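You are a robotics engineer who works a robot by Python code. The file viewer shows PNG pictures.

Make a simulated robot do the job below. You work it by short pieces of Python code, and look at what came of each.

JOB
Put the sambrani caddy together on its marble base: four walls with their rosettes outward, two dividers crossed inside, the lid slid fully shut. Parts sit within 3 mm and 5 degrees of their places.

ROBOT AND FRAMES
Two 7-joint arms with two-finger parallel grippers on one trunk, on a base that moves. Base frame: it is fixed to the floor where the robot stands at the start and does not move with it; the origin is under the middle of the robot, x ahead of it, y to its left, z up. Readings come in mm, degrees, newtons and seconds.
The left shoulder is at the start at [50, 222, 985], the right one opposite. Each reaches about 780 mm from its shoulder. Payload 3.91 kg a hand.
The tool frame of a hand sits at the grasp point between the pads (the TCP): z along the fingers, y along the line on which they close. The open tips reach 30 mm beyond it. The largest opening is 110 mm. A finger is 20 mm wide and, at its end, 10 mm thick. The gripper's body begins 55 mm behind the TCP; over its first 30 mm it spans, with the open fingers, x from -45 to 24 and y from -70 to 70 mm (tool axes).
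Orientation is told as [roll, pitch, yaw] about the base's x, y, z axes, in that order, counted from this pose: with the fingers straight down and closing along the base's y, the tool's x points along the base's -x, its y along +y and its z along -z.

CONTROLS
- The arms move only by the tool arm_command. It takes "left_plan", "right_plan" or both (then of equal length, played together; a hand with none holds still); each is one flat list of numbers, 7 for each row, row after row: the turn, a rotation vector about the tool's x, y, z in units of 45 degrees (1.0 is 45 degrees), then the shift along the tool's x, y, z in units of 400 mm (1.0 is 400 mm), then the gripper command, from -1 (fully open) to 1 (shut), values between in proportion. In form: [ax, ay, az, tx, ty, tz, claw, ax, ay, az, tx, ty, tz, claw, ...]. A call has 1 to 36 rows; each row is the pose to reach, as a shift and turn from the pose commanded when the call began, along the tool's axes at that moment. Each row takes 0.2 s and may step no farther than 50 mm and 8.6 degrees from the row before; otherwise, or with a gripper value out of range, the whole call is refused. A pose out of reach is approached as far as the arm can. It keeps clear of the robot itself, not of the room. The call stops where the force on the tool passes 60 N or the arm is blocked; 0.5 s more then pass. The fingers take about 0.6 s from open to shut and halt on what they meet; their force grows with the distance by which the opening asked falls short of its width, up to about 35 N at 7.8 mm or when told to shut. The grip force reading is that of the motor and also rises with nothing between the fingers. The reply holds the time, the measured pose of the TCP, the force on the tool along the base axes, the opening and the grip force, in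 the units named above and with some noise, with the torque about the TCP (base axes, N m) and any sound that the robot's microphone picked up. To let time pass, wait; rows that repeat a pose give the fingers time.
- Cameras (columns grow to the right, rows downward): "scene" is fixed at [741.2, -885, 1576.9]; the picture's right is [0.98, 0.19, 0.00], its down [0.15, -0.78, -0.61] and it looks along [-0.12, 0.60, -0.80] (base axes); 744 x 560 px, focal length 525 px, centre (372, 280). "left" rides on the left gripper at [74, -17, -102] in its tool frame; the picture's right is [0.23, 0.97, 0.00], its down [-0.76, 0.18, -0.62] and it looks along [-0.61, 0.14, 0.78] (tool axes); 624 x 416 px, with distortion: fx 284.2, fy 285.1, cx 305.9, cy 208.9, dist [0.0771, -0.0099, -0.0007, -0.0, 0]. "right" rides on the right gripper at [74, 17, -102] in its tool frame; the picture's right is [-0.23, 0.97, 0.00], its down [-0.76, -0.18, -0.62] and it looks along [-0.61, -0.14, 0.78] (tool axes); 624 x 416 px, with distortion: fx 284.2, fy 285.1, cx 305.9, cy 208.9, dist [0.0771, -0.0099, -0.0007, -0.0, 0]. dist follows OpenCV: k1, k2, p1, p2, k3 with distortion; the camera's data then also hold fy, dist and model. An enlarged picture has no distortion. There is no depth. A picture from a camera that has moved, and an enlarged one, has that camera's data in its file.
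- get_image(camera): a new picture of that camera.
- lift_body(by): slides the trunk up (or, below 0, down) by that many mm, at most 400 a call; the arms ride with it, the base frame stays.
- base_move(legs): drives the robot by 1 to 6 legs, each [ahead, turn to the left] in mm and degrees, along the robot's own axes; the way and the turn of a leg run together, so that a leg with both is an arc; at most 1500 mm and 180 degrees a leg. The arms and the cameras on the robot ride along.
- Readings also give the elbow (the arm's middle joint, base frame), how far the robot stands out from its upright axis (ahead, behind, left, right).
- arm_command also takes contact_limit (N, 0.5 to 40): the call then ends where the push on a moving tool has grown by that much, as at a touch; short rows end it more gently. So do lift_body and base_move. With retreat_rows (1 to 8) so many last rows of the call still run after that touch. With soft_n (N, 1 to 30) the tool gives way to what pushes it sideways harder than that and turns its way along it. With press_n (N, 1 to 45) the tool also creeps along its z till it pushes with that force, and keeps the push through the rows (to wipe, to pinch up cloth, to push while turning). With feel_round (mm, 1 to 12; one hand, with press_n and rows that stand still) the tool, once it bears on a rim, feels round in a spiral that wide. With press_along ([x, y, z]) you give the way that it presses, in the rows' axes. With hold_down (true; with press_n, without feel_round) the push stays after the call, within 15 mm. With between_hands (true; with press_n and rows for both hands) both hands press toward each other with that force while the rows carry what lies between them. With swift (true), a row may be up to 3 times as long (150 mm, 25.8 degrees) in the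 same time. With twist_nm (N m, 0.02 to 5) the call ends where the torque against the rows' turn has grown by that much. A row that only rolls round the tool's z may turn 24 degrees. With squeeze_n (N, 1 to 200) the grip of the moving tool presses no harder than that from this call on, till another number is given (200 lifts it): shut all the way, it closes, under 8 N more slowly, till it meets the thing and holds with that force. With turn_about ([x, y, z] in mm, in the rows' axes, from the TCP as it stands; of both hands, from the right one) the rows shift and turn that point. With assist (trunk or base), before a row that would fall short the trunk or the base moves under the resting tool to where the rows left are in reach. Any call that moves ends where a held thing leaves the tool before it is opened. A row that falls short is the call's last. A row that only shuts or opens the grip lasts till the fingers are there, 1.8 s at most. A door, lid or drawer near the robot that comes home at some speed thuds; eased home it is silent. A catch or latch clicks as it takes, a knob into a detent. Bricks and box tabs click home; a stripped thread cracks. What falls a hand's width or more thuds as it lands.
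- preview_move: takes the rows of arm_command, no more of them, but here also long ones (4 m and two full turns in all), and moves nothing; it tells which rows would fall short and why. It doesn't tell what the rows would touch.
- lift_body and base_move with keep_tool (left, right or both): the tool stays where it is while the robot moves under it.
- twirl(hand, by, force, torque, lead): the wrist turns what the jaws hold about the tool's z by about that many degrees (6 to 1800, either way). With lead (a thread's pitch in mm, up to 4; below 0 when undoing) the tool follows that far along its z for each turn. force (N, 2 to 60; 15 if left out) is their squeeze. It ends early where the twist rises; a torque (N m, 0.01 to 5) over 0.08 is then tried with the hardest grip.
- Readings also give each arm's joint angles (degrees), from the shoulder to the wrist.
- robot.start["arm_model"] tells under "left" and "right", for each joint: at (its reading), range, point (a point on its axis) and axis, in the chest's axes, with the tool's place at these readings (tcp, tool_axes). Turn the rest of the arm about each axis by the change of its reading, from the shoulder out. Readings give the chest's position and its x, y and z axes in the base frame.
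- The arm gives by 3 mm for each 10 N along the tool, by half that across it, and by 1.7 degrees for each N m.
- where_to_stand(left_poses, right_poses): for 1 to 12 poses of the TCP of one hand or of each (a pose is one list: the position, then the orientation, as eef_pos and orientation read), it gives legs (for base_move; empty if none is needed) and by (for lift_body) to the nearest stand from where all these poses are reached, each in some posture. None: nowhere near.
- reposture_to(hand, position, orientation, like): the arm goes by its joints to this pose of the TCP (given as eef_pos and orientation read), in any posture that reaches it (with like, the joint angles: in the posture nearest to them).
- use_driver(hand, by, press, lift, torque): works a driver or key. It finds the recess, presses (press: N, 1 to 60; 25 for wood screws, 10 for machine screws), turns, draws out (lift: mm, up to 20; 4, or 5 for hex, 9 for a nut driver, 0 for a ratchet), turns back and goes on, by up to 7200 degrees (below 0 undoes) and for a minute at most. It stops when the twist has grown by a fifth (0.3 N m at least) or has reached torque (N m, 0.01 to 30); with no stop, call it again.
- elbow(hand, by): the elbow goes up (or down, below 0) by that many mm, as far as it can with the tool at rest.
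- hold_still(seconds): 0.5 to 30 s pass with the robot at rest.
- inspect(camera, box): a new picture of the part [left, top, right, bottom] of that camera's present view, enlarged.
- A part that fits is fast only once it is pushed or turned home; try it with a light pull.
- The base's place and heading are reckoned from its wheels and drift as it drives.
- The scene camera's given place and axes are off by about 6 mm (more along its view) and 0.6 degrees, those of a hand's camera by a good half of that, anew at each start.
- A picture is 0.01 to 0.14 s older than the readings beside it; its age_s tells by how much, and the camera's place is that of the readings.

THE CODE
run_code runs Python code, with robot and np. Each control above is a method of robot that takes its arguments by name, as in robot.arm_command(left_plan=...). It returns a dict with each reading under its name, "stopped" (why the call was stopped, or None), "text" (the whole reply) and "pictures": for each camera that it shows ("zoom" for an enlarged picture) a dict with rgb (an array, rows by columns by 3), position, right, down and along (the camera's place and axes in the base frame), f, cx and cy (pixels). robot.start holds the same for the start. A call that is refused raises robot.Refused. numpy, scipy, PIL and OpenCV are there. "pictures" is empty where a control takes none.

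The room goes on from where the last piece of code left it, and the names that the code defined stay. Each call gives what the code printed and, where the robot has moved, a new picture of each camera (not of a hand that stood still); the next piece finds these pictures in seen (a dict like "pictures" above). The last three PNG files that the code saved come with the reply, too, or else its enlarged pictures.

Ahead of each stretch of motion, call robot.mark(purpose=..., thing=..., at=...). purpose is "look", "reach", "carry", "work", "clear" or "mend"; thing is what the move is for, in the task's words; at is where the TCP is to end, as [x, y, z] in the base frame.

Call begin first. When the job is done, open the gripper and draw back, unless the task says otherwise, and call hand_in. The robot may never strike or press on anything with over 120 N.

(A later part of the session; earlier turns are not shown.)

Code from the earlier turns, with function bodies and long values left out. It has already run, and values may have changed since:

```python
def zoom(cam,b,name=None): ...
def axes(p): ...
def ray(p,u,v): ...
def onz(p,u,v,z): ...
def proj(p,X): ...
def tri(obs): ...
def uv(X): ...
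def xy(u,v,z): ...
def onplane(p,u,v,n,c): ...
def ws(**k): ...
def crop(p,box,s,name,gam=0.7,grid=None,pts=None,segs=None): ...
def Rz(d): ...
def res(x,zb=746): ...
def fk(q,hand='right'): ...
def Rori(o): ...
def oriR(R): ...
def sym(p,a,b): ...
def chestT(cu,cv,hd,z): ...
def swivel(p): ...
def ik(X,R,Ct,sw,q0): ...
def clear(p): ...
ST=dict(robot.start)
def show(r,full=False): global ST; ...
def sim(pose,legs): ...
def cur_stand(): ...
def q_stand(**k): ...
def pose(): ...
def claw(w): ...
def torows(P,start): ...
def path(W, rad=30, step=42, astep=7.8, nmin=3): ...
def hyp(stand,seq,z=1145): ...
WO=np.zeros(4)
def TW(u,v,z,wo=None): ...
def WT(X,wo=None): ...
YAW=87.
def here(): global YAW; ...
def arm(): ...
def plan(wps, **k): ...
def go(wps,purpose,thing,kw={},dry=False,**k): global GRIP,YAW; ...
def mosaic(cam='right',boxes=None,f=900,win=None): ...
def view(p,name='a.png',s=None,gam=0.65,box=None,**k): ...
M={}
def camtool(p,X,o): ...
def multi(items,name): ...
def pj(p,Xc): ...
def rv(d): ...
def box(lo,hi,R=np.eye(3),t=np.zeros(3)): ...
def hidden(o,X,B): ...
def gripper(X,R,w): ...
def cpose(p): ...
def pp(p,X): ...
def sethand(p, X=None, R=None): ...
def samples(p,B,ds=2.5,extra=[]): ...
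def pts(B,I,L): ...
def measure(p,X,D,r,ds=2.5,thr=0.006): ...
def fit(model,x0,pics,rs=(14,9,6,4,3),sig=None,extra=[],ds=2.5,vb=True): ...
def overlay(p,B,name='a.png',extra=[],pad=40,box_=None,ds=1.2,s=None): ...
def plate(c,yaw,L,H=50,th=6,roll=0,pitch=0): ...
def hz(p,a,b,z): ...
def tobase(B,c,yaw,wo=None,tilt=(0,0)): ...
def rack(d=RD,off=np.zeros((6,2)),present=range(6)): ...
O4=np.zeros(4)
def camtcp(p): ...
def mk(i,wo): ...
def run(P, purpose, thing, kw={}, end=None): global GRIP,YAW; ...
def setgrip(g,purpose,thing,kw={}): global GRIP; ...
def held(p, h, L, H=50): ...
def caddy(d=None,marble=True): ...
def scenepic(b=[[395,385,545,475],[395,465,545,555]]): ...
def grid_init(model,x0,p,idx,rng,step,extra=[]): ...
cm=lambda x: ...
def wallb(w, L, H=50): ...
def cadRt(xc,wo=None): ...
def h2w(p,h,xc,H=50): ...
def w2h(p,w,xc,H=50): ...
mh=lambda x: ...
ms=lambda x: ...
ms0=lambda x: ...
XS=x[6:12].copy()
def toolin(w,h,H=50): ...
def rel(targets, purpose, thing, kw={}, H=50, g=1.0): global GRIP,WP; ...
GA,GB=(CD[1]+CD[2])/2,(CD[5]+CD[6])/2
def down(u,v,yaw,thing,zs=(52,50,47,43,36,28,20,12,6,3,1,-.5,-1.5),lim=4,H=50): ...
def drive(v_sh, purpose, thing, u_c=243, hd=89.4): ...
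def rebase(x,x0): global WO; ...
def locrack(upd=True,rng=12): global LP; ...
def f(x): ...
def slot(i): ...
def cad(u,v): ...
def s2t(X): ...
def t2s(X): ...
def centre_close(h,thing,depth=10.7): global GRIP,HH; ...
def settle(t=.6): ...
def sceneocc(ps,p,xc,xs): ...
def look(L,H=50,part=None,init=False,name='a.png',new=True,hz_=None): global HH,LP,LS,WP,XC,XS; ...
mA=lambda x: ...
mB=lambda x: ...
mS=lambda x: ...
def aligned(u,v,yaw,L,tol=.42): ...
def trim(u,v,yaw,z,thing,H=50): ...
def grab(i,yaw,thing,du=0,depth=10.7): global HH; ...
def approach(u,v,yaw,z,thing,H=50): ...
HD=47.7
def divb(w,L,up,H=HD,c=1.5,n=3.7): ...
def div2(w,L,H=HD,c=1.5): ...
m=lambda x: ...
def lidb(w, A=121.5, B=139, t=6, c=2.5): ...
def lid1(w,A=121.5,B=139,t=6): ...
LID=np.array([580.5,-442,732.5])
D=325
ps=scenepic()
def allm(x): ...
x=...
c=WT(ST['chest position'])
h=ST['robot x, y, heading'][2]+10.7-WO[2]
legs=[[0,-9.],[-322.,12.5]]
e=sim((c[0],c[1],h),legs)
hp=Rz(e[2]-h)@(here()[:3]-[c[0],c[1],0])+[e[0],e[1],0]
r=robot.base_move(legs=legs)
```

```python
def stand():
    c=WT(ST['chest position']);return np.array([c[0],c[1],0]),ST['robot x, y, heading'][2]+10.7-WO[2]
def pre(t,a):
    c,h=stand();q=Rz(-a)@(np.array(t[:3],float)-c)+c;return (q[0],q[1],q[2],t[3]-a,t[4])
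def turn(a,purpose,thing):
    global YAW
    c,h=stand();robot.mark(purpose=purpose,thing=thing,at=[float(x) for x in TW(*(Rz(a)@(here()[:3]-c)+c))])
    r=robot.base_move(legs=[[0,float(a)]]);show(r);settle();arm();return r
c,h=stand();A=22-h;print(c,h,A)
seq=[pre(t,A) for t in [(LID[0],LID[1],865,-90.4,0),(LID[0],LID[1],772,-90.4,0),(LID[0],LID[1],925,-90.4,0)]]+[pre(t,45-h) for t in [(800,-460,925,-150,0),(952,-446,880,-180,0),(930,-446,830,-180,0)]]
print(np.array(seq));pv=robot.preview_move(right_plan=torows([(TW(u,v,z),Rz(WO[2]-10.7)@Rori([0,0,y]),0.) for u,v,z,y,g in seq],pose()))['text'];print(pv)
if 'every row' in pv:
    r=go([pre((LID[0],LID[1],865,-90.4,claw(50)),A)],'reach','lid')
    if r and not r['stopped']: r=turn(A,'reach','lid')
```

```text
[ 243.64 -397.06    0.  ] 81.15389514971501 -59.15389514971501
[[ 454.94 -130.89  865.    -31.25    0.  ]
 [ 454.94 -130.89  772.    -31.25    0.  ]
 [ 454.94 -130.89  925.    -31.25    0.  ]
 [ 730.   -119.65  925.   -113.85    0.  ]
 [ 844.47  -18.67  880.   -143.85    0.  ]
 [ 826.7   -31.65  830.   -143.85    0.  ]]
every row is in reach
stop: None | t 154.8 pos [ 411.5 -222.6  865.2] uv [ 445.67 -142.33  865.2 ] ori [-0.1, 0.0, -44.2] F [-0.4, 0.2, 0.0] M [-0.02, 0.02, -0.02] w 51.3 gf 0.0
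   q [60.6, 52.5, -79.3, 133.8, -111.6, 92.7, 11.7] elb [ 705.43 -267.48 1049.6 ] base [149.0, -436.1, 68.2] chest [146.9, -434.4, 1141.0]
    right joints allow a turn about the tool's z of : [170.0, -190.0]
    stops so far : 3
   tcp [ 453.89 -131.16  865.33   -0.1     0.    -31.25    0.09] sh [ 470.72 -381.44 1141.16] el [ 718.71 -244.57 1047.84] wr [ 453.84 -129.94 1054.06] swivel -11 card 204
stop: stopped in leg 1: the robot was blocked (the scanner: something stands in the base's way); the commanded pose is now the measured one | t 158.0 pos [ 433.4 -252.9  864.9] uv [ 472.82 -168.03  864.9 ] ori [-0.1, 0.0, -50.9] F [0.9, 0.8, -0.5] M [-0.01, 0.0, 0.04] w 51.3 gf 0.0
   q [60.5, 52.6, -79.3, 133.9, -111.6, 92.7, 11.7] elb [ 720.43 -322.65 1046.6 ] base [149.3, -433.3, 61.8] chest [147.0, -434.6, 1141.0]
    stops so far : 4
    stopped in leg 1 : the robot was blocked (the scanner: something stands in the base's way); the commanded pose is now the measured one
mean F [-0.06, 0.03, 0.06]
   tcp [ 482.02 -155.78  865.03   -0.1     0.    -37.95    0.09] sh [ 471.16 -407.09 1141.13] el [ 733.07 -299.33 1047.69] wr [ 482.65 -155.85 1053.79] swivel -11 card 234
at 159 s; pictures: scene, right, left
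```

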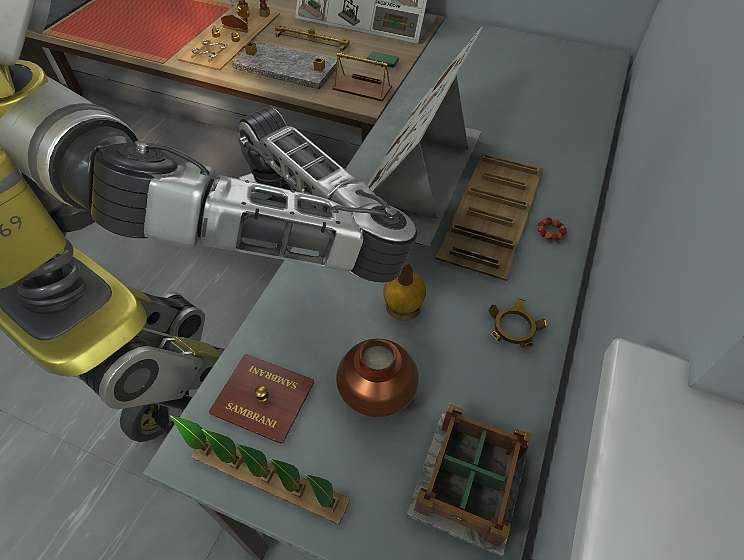

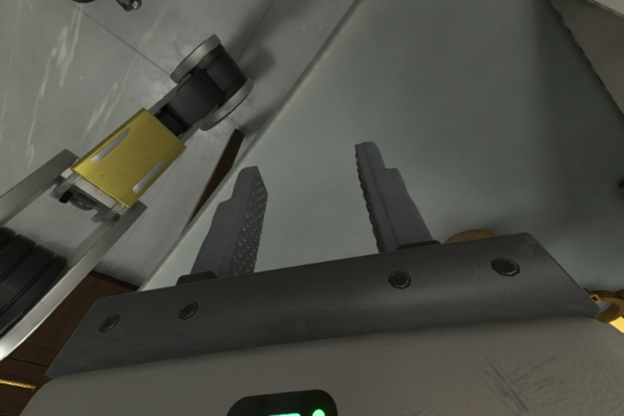

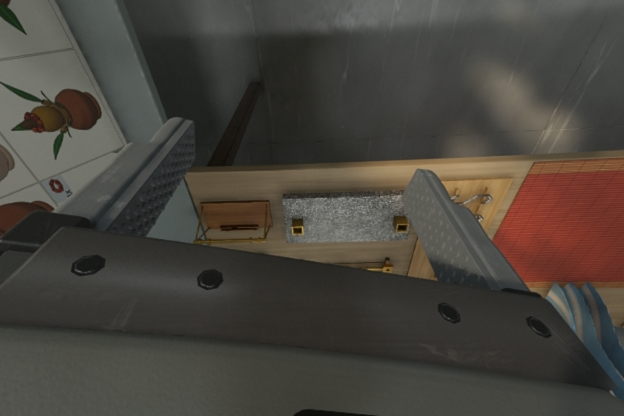

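```python
def pvw(seq,dz=0,label=''):
    W=[here()+[0,0,dz,0,0,0,0]]+[[w[0],w[1],w[2],0,0,w[3],0] for w in seq]
    P=[(TW(*(X-[0,0,dz])),Rz(WO[2]-10.7)@R,g) for X,R,g in path(W,rad=5,step=45,astep=10)]
    if len(P)>36: P=[(TW(w[0],w[1],w[2]-dz),Rz(WO[2]-10.7)@Rori(w[3:6]),0.) for w in W[1:]]
    print(label,len(P),robot.preview_move(right_plan=torows(P,pose()))['text'])
print(ST['trunk travel left (down, up)'])
for y in (-90,90):
    pvw([(560,-300,840,y*.8),(LID[0],LID[1],820,y),(LID[0],LID[1],772,y)],92,'pick %d'%y)
    pvw([(560,-300,840,y*.8),(LID[0],LID[1],820,y),(LID[0],LID[1],772,y),(585,-442,835,y),(615,-450,880,y),(660,-455,925,y-10),(800,-460,925,y-60),(952,-446,880,y-90),(935,-446,830,y-90)],92,'all %d'%y)
def rel2(st,t):
    c,h=stand();a=h-st[2];q=Rz(a)@(np.array(t[:3],float)-[st[0],st[1],0])+c;return (q[0],q[1],q[2],t[3]+a)
for cu,cv in [(203,-275),(200,-300)]:
    s1,s2=(cu,cv,15),(cu,cv,68)
    pvw([rel2(s1,t) for t in [(LID[0],LID[1],865,-90),(LID[0],LID[1],772,-90),(LID[0],LID[1],925,-90)]]+[rel2(s2,t) for t in [(800,-460,925,-150),(952,-446,880,-180),(935,-446,830,-180)]],0,str((cu,cv)))
```

```text
[-384.0, 98.0]
pick -90 12 every row is in reach
all -90 25 every row is in reach
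pick 90 18 right hand would fall short: row 15, 16, 17, 18 (row 15: joint 3, 5 at its end (1 is at the shoulder); short by 23.0 mm and 3.0 degrees; another posture of the arm reaches the last pose; with assist the robot looks for a place from which the rows are in reach)
all 90 32 right hand would fall short: row 15, 16, 17, 18 (row 15: joint 3, 5 at its end (1 is at the shoulder); short by 23.0 mm and 3.0 degrees; another posture of the arm reaches the last pose; with assist the robot looks for a place from which the rows are in reach)
(203, -275) 26 every row is in reach
(200, -300) 26 every row is in reach
at 159 s; pictures: scene
```

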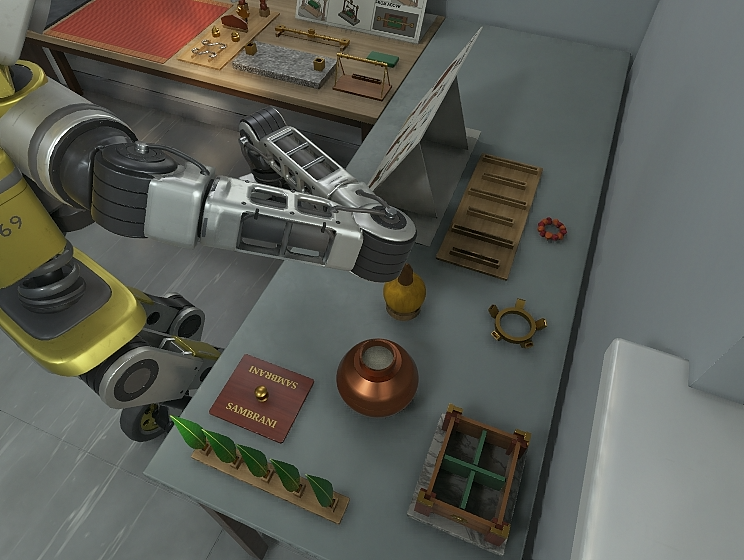

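```python
robot.mark(purpose='reach',thing='lid',at=[float(a) for a in np.array(ST['right_eef_pos'])+[0,0,92]])
r=robot.lift_body(by=92);show(r);arm()
if not r['stopped']:
    r=go([(560,-300,860,-70,claw(50)),(LID[0],LID[1],818,-90.4,claw(50))],'reach','lid',rad=70)
```

```text
stop: None | t 160.3 pos [ 432.5 -254.2  956.2] uv [ 472.18 -169.48  956.2 ] ori [-0.1, 0.1, -50.9] F [-1.1, 0.6, -0.3] M [-0.02, 0.04, 0.0] w 51.3 gf 0.2
   q [60.4, 52.6, -79.2, 133.9, -111.7, 92.7, 11.7] elb [ 718.89 -323.65 1141.7 ] base [149.3, -433.3, 61.8] chest [146.7, -434.0, 1234.3]
    stops so far : 4
   tcp [ 481.43 -157.25  956.33   -0.1     0.1   -37.95    0.09] sh [ 470.74 -406.57 1234.42] el [ 732.6  -298.98 1140.67] wr [ 482.26 -155.37 1147.  ] swivel -11 card 269
11 rows; NOT MOVED: right hand would fall short: row 9, 10, 11 (row 9: joint 5 at its end (1 is at the shoulder); short by 20.0 mm and 3.0 degrees; another posture of the arm reaches the last pose; with assist the robot looks for a place from which the rows are in reach)
at 160 s; pictures: scene, right, left
```

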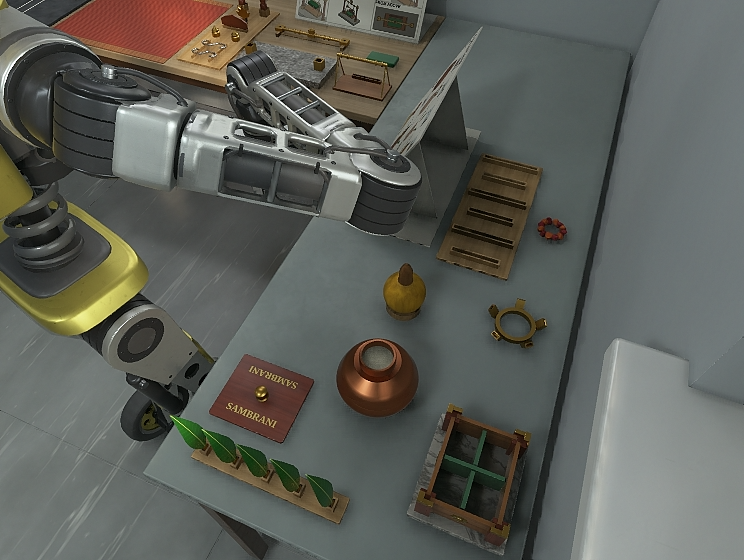

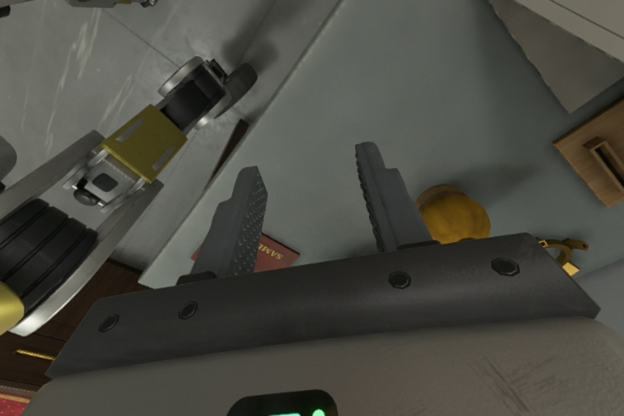

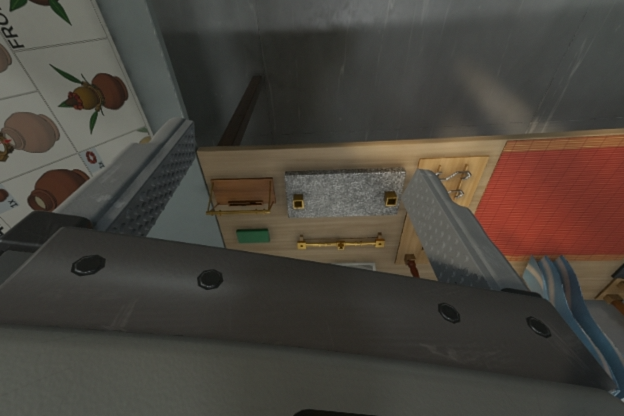

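```python
Ct=(np.array(ST['chest axes']).T,np.array(ST['chest position']))
for z in (772,815):
  for sw in (-40,-20,0,20,40,60):
    best=None
    for q0 in ([-45,30,0,130,-150,60,40],[-50,70,20,130,-150,40,60],[90,120,-140,130,-140,40,60]):
        q,e,p=ik(TW(LID[0],LID[1],z),Rz(WO[2]-10.7)@Rori([0,0,-90.4]),Ct,sw,q0)
        s=swivel(fk(q)[2])
        if e<.3 and abs(s-sw)<2: print(z,sw,np.round(q),np.round(WT(p[3])));break
for mid in [(560,-300,840,-72),(530,-280,820,-65),(600,-330,860,-75),(570,-330,810,-80),(610,-380,830,-85)]:
    for zz in (815,800):
        print(mid,zz,end=' ');go([mid+(0,),(LID[0],LID[1],zz,-90.4,0),(LID[0],LID[1],771,-90.4,0)],'reach','lid',rad=[70,2],dry=True)
```

```text
(560, -300, 840, -72) 815 12 rows; NOT MOVED: every row is in reach
(560, -300, 840, -72) 800 12 rows; NOT MOVED: every row is in reach
(530, -280, 820, -65) 815 12 rows; NOT MOVED: every row is in reach
(530, -280, 820, -65) 800 12 rows; NOT MOVED: every row is in reach
(600, -330, 860, -75) 815 12 rows; NOT MOVED: right hand would fall short: row 9, 10, 11, 12 (row 9: joint 5 at its end (1 is at the shoulder); short by 18.0 mm and 2.0 degrees; another posture of the arm reaches the last pose; with assist the robot looks for a place from which the rows are in reach)
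(600, -330, 860, -75) 800 12 rows; NOT MOVED: every row is in reach
(570, -330, 810, -80) 815 12 rows; NOT MOVED: every row is in reach
(570, -330, 810, -80) 800 12 rows; NOT MOVED: every row is in reach
(610, -380, 830, -85) 815 12 rows; NOT MOVED: right hand would fall short: row 10, 11, 12 (row 10: joint 3, 5 at its end (1 is at the shoulder); short by 32.0 mm and 2.0 degrees; another posture of the arm reaches the last pose; with assist the robot looks for a place from which the rows are in reach)
(610, -380, 830, -85) 800 12 rows; NOT MOVED: right hand would fall short: row 9, 10, 11, 12 (row 9: joint 5 at its end (1 is at the shoulder); short by 6.0 mm and 1.0 degrees; another posture of the arm reaches the last pose; with assist the robot looks for a place from which the rows are in reach)
at 160 s; pictures: scene
```

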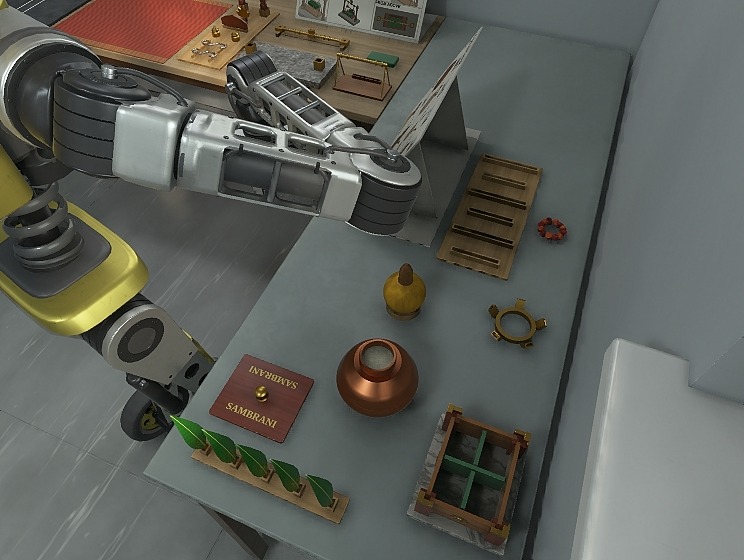

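```python
rng=np.random.default_rng(0);sols=[]
for i in range(45):
    q0=np.array([rng.uniform(-66,170),rng.uniform(20,147),rng.uniform(-147,100),125,-150,50,60])
    q,e,p=ik(TW(LID[0],LID[1],772),Rz(WO[2]-10.7)@Rori([0,0,-90.4]),Ct,rng.uniform(-60,90),q0)
    if e<1.5: sols.append((round(swivel(fk(q)[2])),np.round(q),np.round(WT(p[3]))))
seen_=set()
for s in sorted(sols,key=lambda s:s[0]):
    k=(s[0]//6,s[1][1]>90,s[1][5]>0)
    if k not in seen_: seen_.add(k);print(*s)
for mid in [(530,-280,820,-65),(560,-300,825,-72)]:
    go([mid+(0,),(LID[0],LID[1],803,-90.4,0),(LID[0],LID[1],771,-90.4,0),(588,-442,815,-90.4,0),(620,-450,880,-92,0),(665,-455,925,-100,0),(800,-460,925,-150,0),(950,-446,880,-180,0),(935,-446,830,-180,0)],'reach','lid',rad=[70,2,2,20,30,40,60,2],dry=True)
```

```text
-131 [ 41. -23. 135. 127. -15. -83.  35.] [ 417. -212. 1015.]
-26 [ -53.  -12.   34.  127. -159.   77.  -51.] [ 362. -610. 1046.]
6 [ -66.   13.   19.  127. -155.   65.  -22.] [ 476. -673. 1100.]
84 [ 126.   99.  147.  127.    4.  -43. -115.] [ 743. -519. 1187.]
28 rows; NOT MOVED: every row is in reach
27 rows; NOT MOVED: every row is in reach
at 160 s; pictures: scene
```

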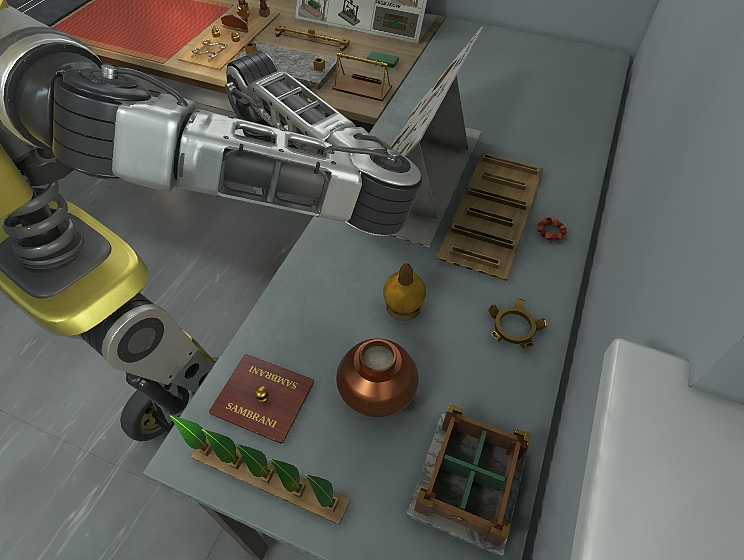

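```python
r=go([(540,-285,822,-68,claw(50)),(LID[0],LID[1],805,-90.4,claw(50))],'reach','lid',rad=70,step=30)
settle(.5)
CL=[[x,y,x+168,y+112] for y in (0,100,190) for x in (0,150,300,456)]
p=sethand(mosaic(boxes=CL,f=1000));M[7]=p
LA,LB=120.5,138.4
m=lambda x:tobase(lid1([0]*6,LA,LB),x[:3],x[3],None,x[4:6])
xl=grid_init(m,np.r_[LID,89.6,0,0],p,(0,1,2,3),(10,10,4,2),(1,1,2,.5))
xl=fit(m,xl,[p],rs=(8,5,3),sig=[100]*4+[.05]*2);overlay(p,m(xl))
```

```text
15 rows; NOT MOVED: right hand would fall short: row 13, 14, 15 (row 13: joint 1, 5 at its end (1 is at the shoulder); short by 20.0 mm and 3.0 degrees; another posture of the arm reaches the last pose; with assist the robot looks for a place from which the rows are in reach)
mean F [0.12, -0.06, 0.3]
fit [ 585.49 -457.95  708.73   89.97   -0.      0.  ] n 35 inl 1.00 rms 0.04
at 161 s; pictures: scene, a.png
```

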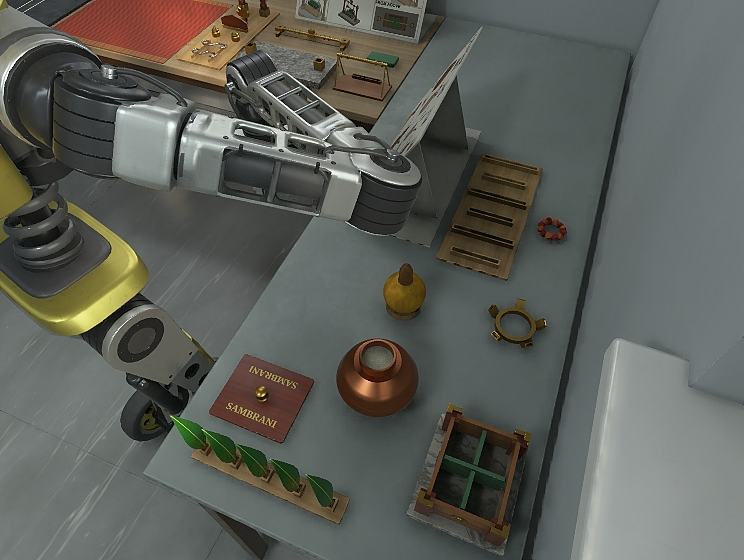

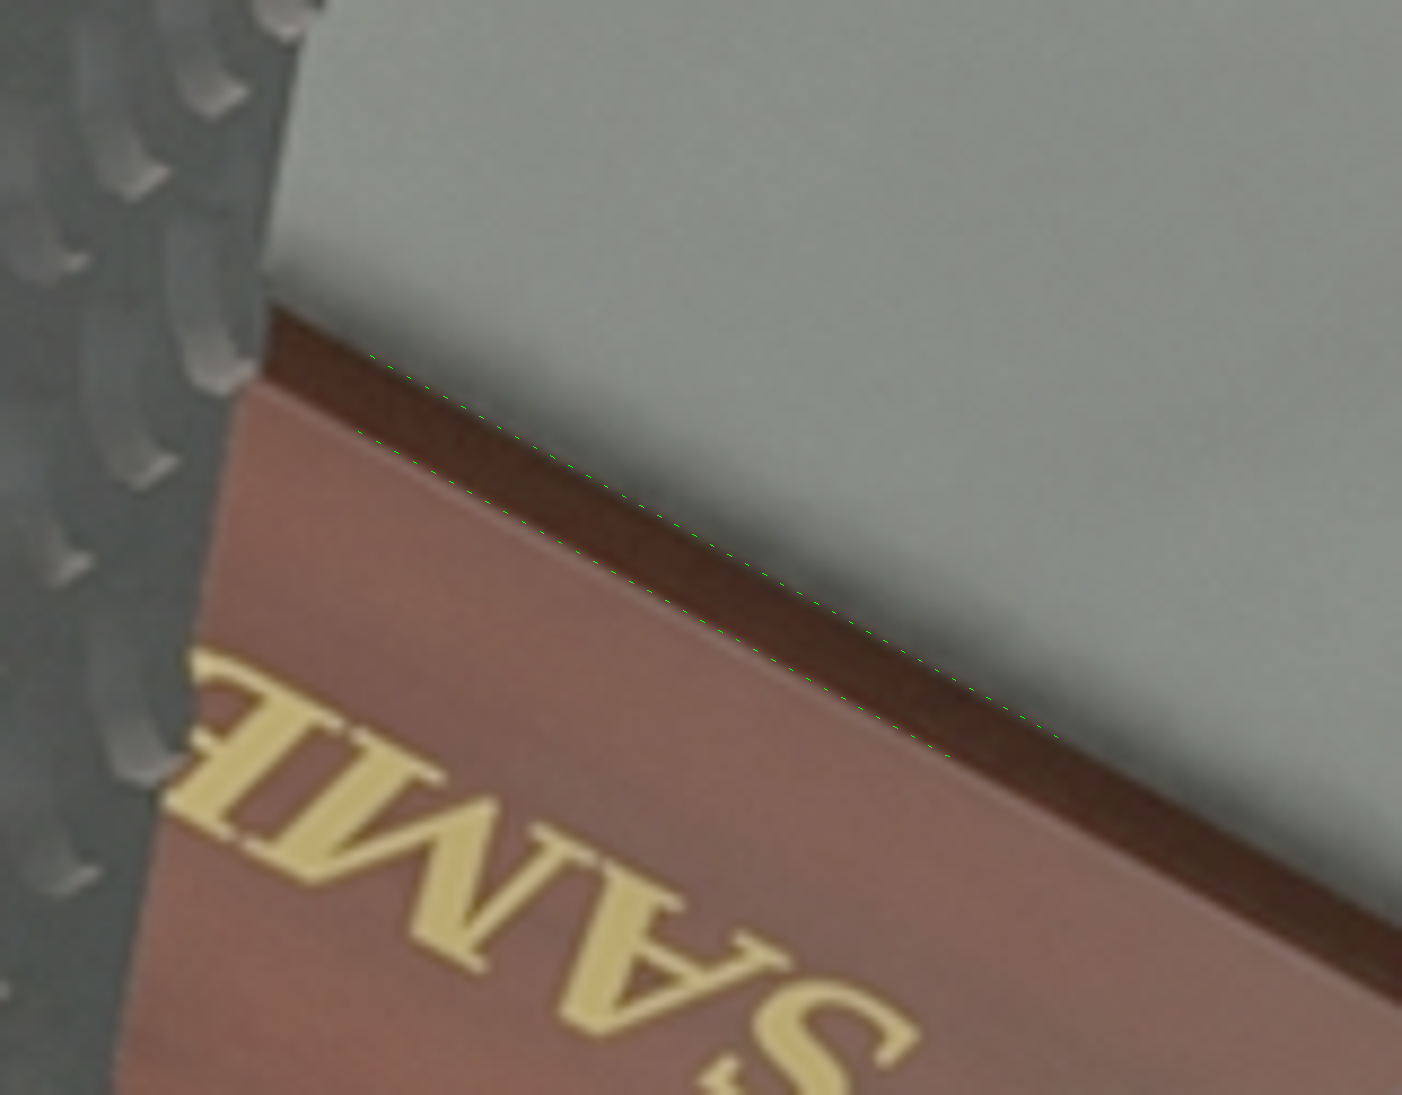

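```python
p=zoom('scene',[60,270,250,450],'robot4');view(p,'a.png',grid=50,s=1.7)
c,h=stand();segs=[]
for u in (700,800):
    for v in (-700,-800,-900):
        r=robot.where_to_stand(right_poses=[list(TW(u,v,1040))+[0,0,-100]]);print(u,v,r['legs'],r['by'])
```

```text
700 -700 [] 0.0
700 -800 [] 0.0
700 -900 [[0.0, -18.4], [-237.2, 0.0], [0.0, 18.4]] 0.0
800 -700 [] 0.0
800 -800 [[-300.0, 0.0]] 0.0
800 -900 [[-300.0, 0.0]] 0.0
at 161 s; pictures: scene, a.png
```

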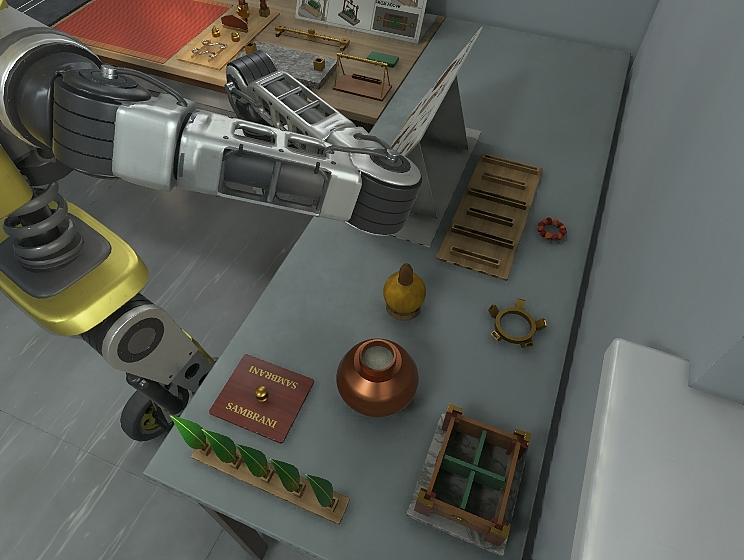

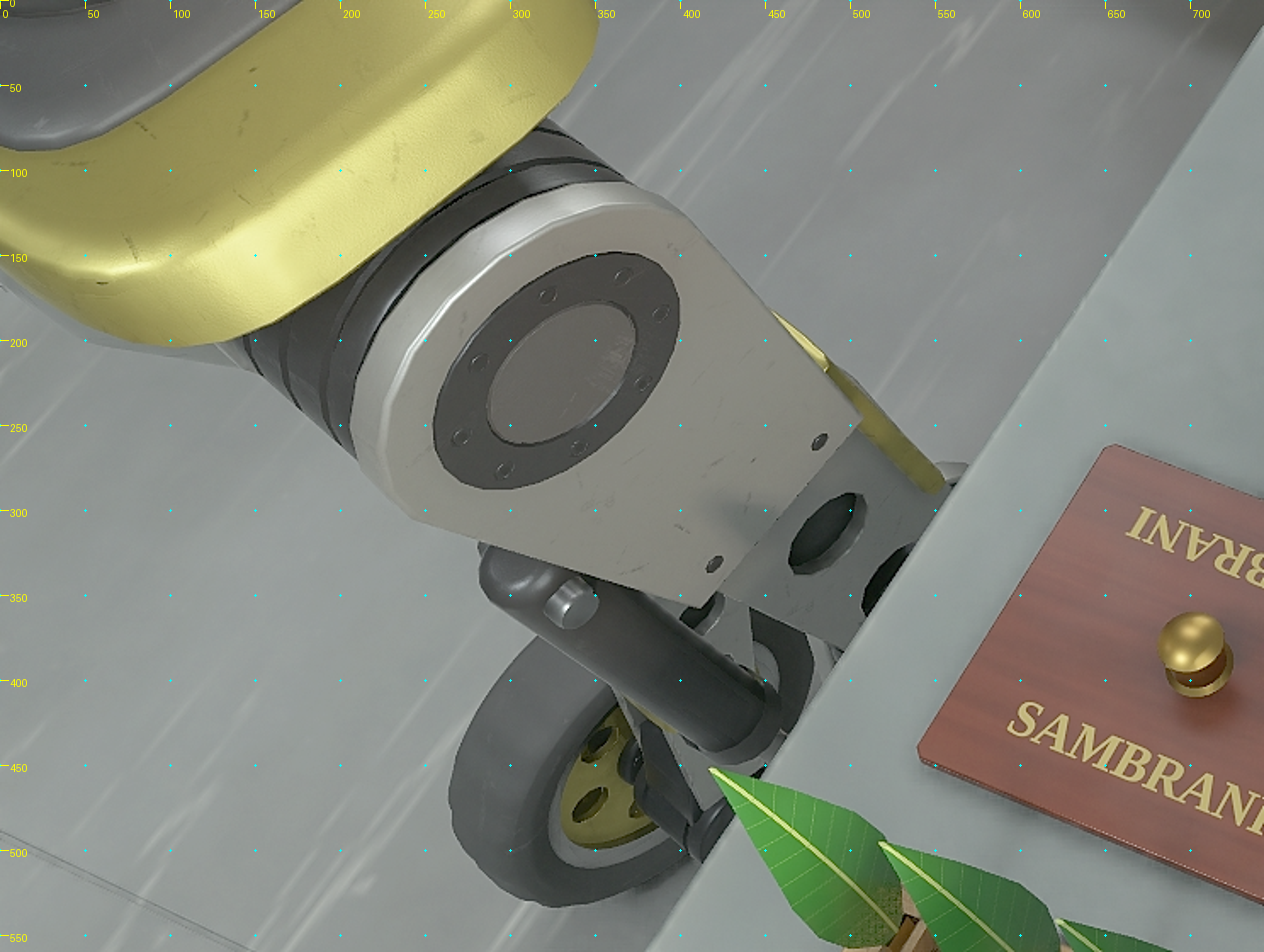

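```python
c,h=stand();legs=[[0,93.6-h],[118,24],[0,-94]];e=sim((c[0],c[1],h),legs);print(c,h,e)
hp=Rz(e[2]-h)@(here()[:3]-c)+[e[0],e[1],0];print(hp)
robot.mark(purpose='reach',thing='lid',at=[float(a) for a in TW(*hp)])
r=robot.base_move(legs=[[float(a),float(b)] for a,b in legs]);show(r);settle();arm();print(stand())
```

```text
[ 243.16 -396.76    0.  ] 74.753895149715 [ 211.66 -283.94   23.6 ]
[ 548.87 -319.35  958.23]
stop: None | t 167.6 pos [ 464.7 -430.9  956.8] uv [ 536.62 -337.13  956.8 ] ori [-0.1, 0.0, -101.9] F [0.0, -0.2, 0.6] M [-0.02, 0.03, -0.02] w 51.3 gf 0.1
   q [60.4, 52.7, -79.2, 133.9, -111.7, 92.7, 11.6] elb [ 567.75 -623.02 1141.3 ] base [145.6, -323.0, 10.8] chest [142.9, -320.5, 1234.0]
    stops so far : 4
mean F [0.1, 0.09, 0.25]
   tcp [ 552.35 -322.36  956.93   -0.1     0.    -88.95    0.09] sh [ 348.87 -470.43 1234.13] el [ 596.76 -607.38 1140.61] wr [ 552.06 -322.23 1146.71] swivel -11 card 378
(array([ 213.99, -286.9 ,    0.  ]), np.float64(23.75389514971501))
at 168 s; pictures: scene, right, left
```

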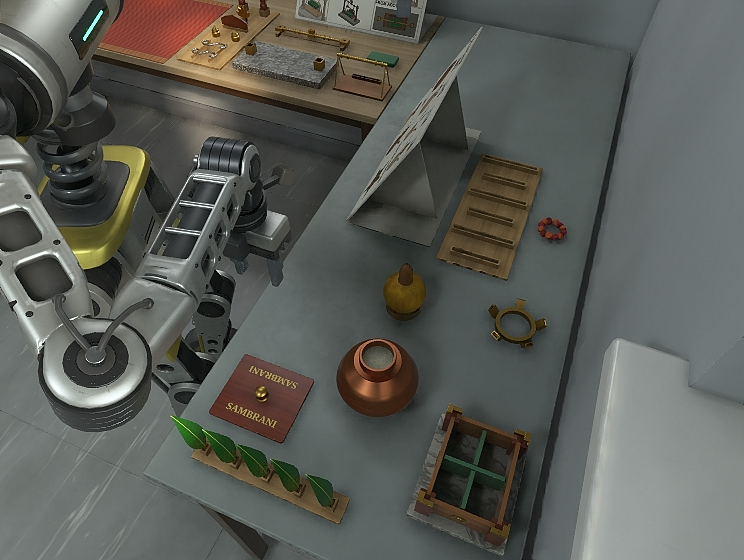

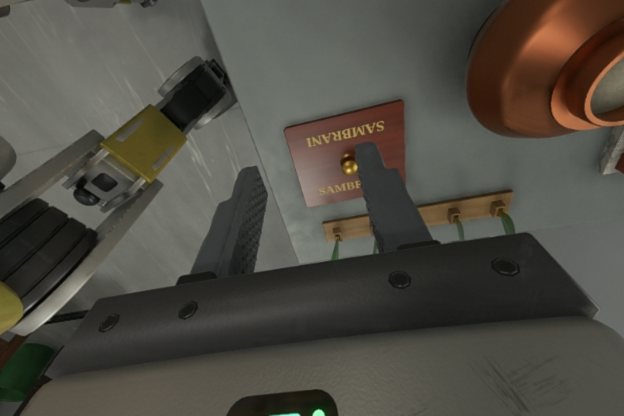

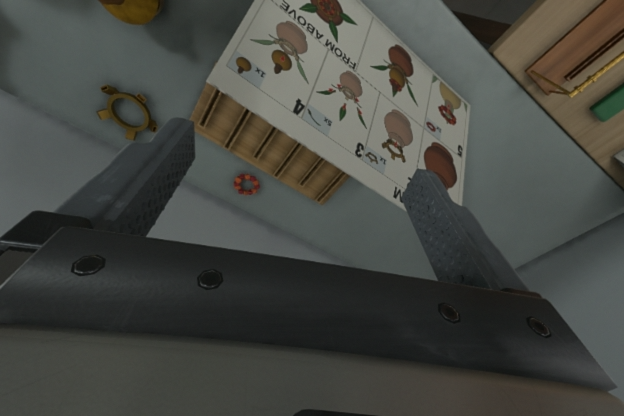

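```python
def loclid(x0,rng,boxes=CL):
    global LP
    p=sethand(mosaic(boxes=boxes,f=1000));LP=p
    m=lambda x:tobase(lid1([0]*6,LA,LB,6.2),x[:3],x[3],None,x[4:6])
    x=grid_init(m,x0,p,(0,1,2,3),rng,(1,1,2,.5))
    x=fit(m,x,[p],rs=(10,7,5,3),sig=[100]*4+[.03]*2);overlay(p,m(x),s=1);return x
LID0=np.r_[LID,89.66]
xl=loclid(np.r_[LID0,0,0],(18,18,0,3),[[250,80,430,220]])
if fit.score>.7 and abs(xl[2]-LID[2])<7:
    rebase(xl,LID0)
    r=go([(LID[0],LID[1]+12,850,-90.3,claw(50)),(LID[0],LID[1],810,-90.3,claw(50))],'reach','lid',rad=40)
    if r: xl=loclid(np.r_[LID0,0,0],(6,6,4,1))
```

```text
fit [ 583.02 -429.95  730.46   91.23   -0.      0.01] n 220 inl 0.98 rms 0.36
WO [-14.67  -7.2   -0.69  -2.17]
stop: None | t 170.1 pos [ 470.3 -543.1  808.3] uv [ 562.96 -446.34  808.3 ] ori [-0.1, 0.0, -101.9] F [-0.3, 0.4, -0.6] M [0.0, 0.03, 0.0] w 51.3 gf 0.0
   q [42.3, 67.6, -87.6, 118.5, -128.4, 63.8, -7.7] elb [ 508.48 -694.47 1136.2 ] base [145.6, -323.0, 10.8] chest [142.8, -320.6, 1234.0]
    right joints allow a turn about the tool's z of : [190.0, -170.0]
    stops so far : 4
   tcp [ 580.51 -442.38  810.47   -0.1     0.    -90.51    0.09] sh [ 345.32 -476.07 1236.17] el [ 528.58 -690.46 1139.23] wr [ 579.85 -442.27 1000.97] swivel 9 card 452
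fit [ 580.92 -442.08  731.67   89.77    0.01   -0.02] n 190 inl 0.92 rms 0.63
at 170 s; pictures: scene, right, a.png
```

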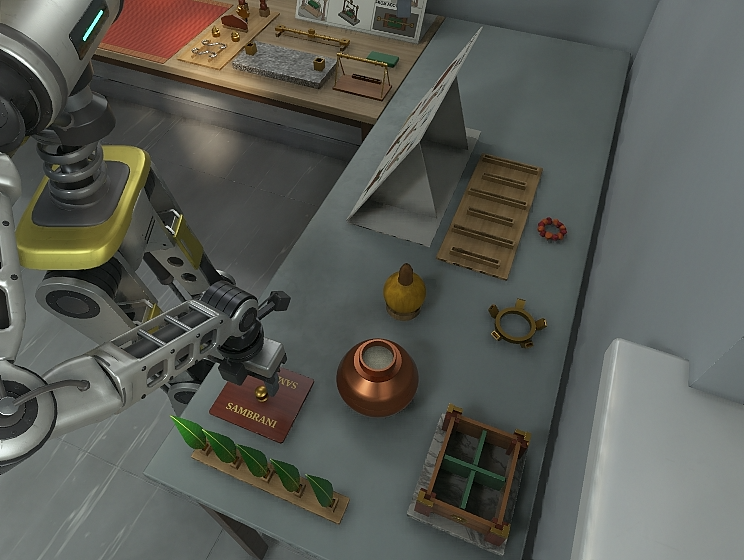

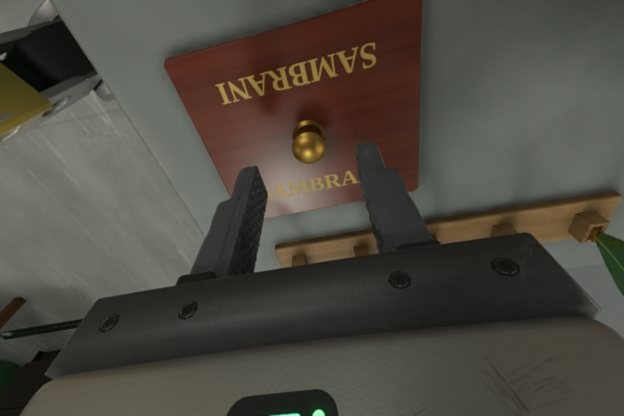

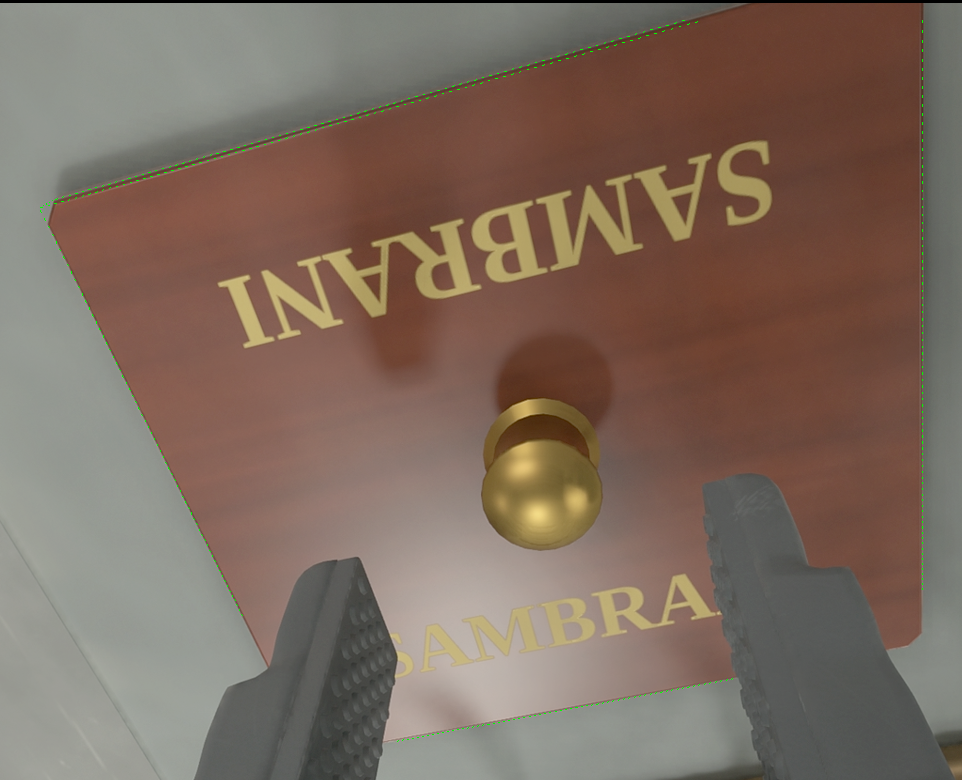

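```python
r=go([(xl[0],xl[1],xl[2]+6.2+34,xl[3]-180,claw(34))],'reach','lid',step=15)
xl2=loclid(xl,(3,3,2,.5))
d=LP['Rt'].T@(TW(xl2[0],xl2[1],xl2[2]+6.2)-LP['Xt']);print('lid top in tool',d)
if not r['stopped'] and abs(d[0])<2.5 and abs(d[1])<2.5 and 31.5<d[2]<37:
    r=setgrip(1,'reach','lid');xl3=loclid(xl2,(3,3,2,1));d=LP['Rt'].T@(TW(xl3[0],xl3[1],xl3[2]+6.2)-LP['Xt']);print('lid top in tool',d)
    view(zoom('scene',[200,345,324,438]),'b.png',s=1.5)
```

```text
stop: None | t 171.3 pos [ 472.8 -541.5  785.1] uv [ 565.12 -444.3   785.1 ] ori [2.1, 0.2, -101.5] F [-7.0, -3.6, 40.9] M [-0.31, -0.91, -0.03] w 34.9 gf 0.1
   q [39.8, 64.9, -88.2, 114.5, -133.2, 60.8, -6.6] elb [ 509.35 -686.67 1124.  ] base [145.5, -323.1, 10.8] chest [141.1, -319.5, 1234.8]
    right joints allow a turn about the tool's z of : [190.0, -180.0]
    stops so far : 4
   tcp [ 582.64 -440.32  787.27    2.1     0.2   -90.11    0.38] sh [ 343.39 -475.34 1237.51] el [ 527.74 -682.48 1127.77] wr [ 576.57 -440.44  978.19] swivel 9 card 451
fit [ 583.01 -437.89  730.95   87.47   -0.     -0.01] n 197 inl 0.35 rms 0.71
lid top in tool [ 2.27 -1.38 50.12]
at 171 s; pictures: scene, right, a.png
```

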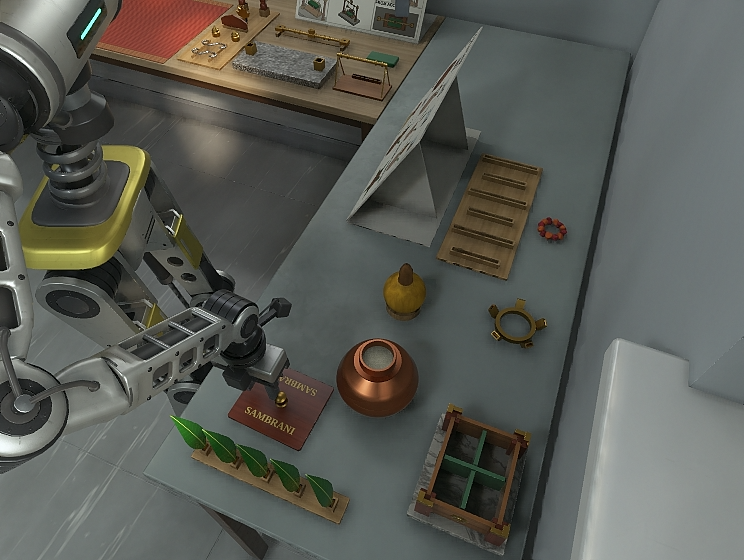

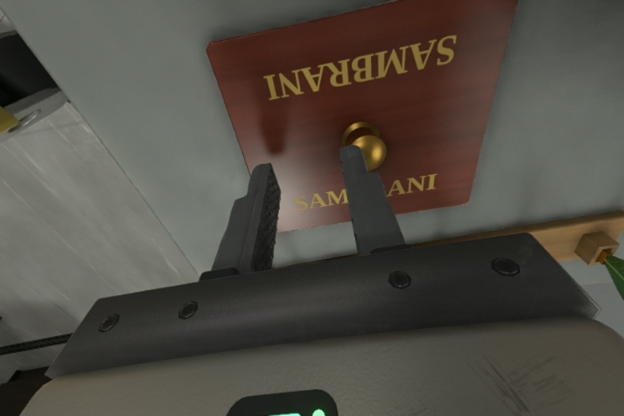

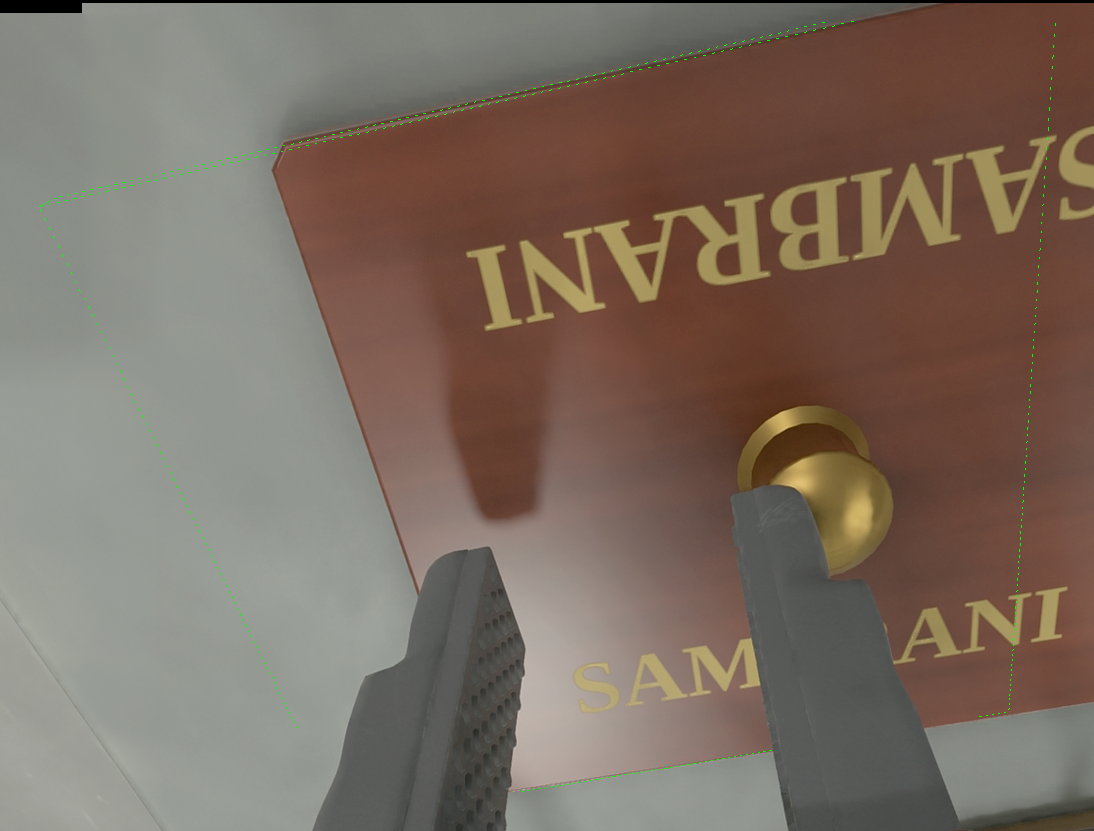

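```python
robot.mark(purpose='mend',thing='lid',at=[float(a) for a in TW(xl[0],xl[1],806)])
rows=[]
for dz in (10,22,31,34): rows+=[0,0,0,0,0,-dz/400,claw(34) if dz<25 else claw(50)]
r=robot.arm_command(right_plan=rows);GRIP=claw(50);show(r);settle(.5);arm()
xl=loclid(np.r_[xl[0]+33,xl[1],xl[2],xl[3]-3,0,0],(10,10,0,5))
view(zoom('scene',[160,330,430,530]),'b.png',s=1.5)
```

```text
stop: None | t 172.4 pos [ 468.9 -542.8  803.8] uv [ 561.53 -446.3   803.8 ] ori [0.2, 0.2, -101.5] F [-0.8, 0.3, 0.5] M [-0.02, 0.03, -0.04] w 49.8 gf 0.1
   q [41.3, 67.3, -87.1, 117.9, -129.5, 63.4, -8.0] elb [ 509.6  -692.83 1133.4 ] base [145.7, -323.0, 10.8] chest [142.9, -321.8, 1233.8]
    right joints allow a turn about the tool's z of : [190.0, -170.0]
    stops so far : 4
mean F [-0.09, 0.37, -0.41]
   tcp [ 579.11 -442.56  805.87    0.2     0.1   -90.11    0.09] sh [ 345.65 -477.22 1236.07] el [ 528.02 -691.23 1136.63] wr [ 579.74 -444.39  996.15] swivel 9 card 454
fit [ 612.91 -440.36  731.72   86.77   -0.01   -0.04] n 165 inl 0.87 rms 0.48
at 173 s; pictures: scene, right, a.png, b.png
```

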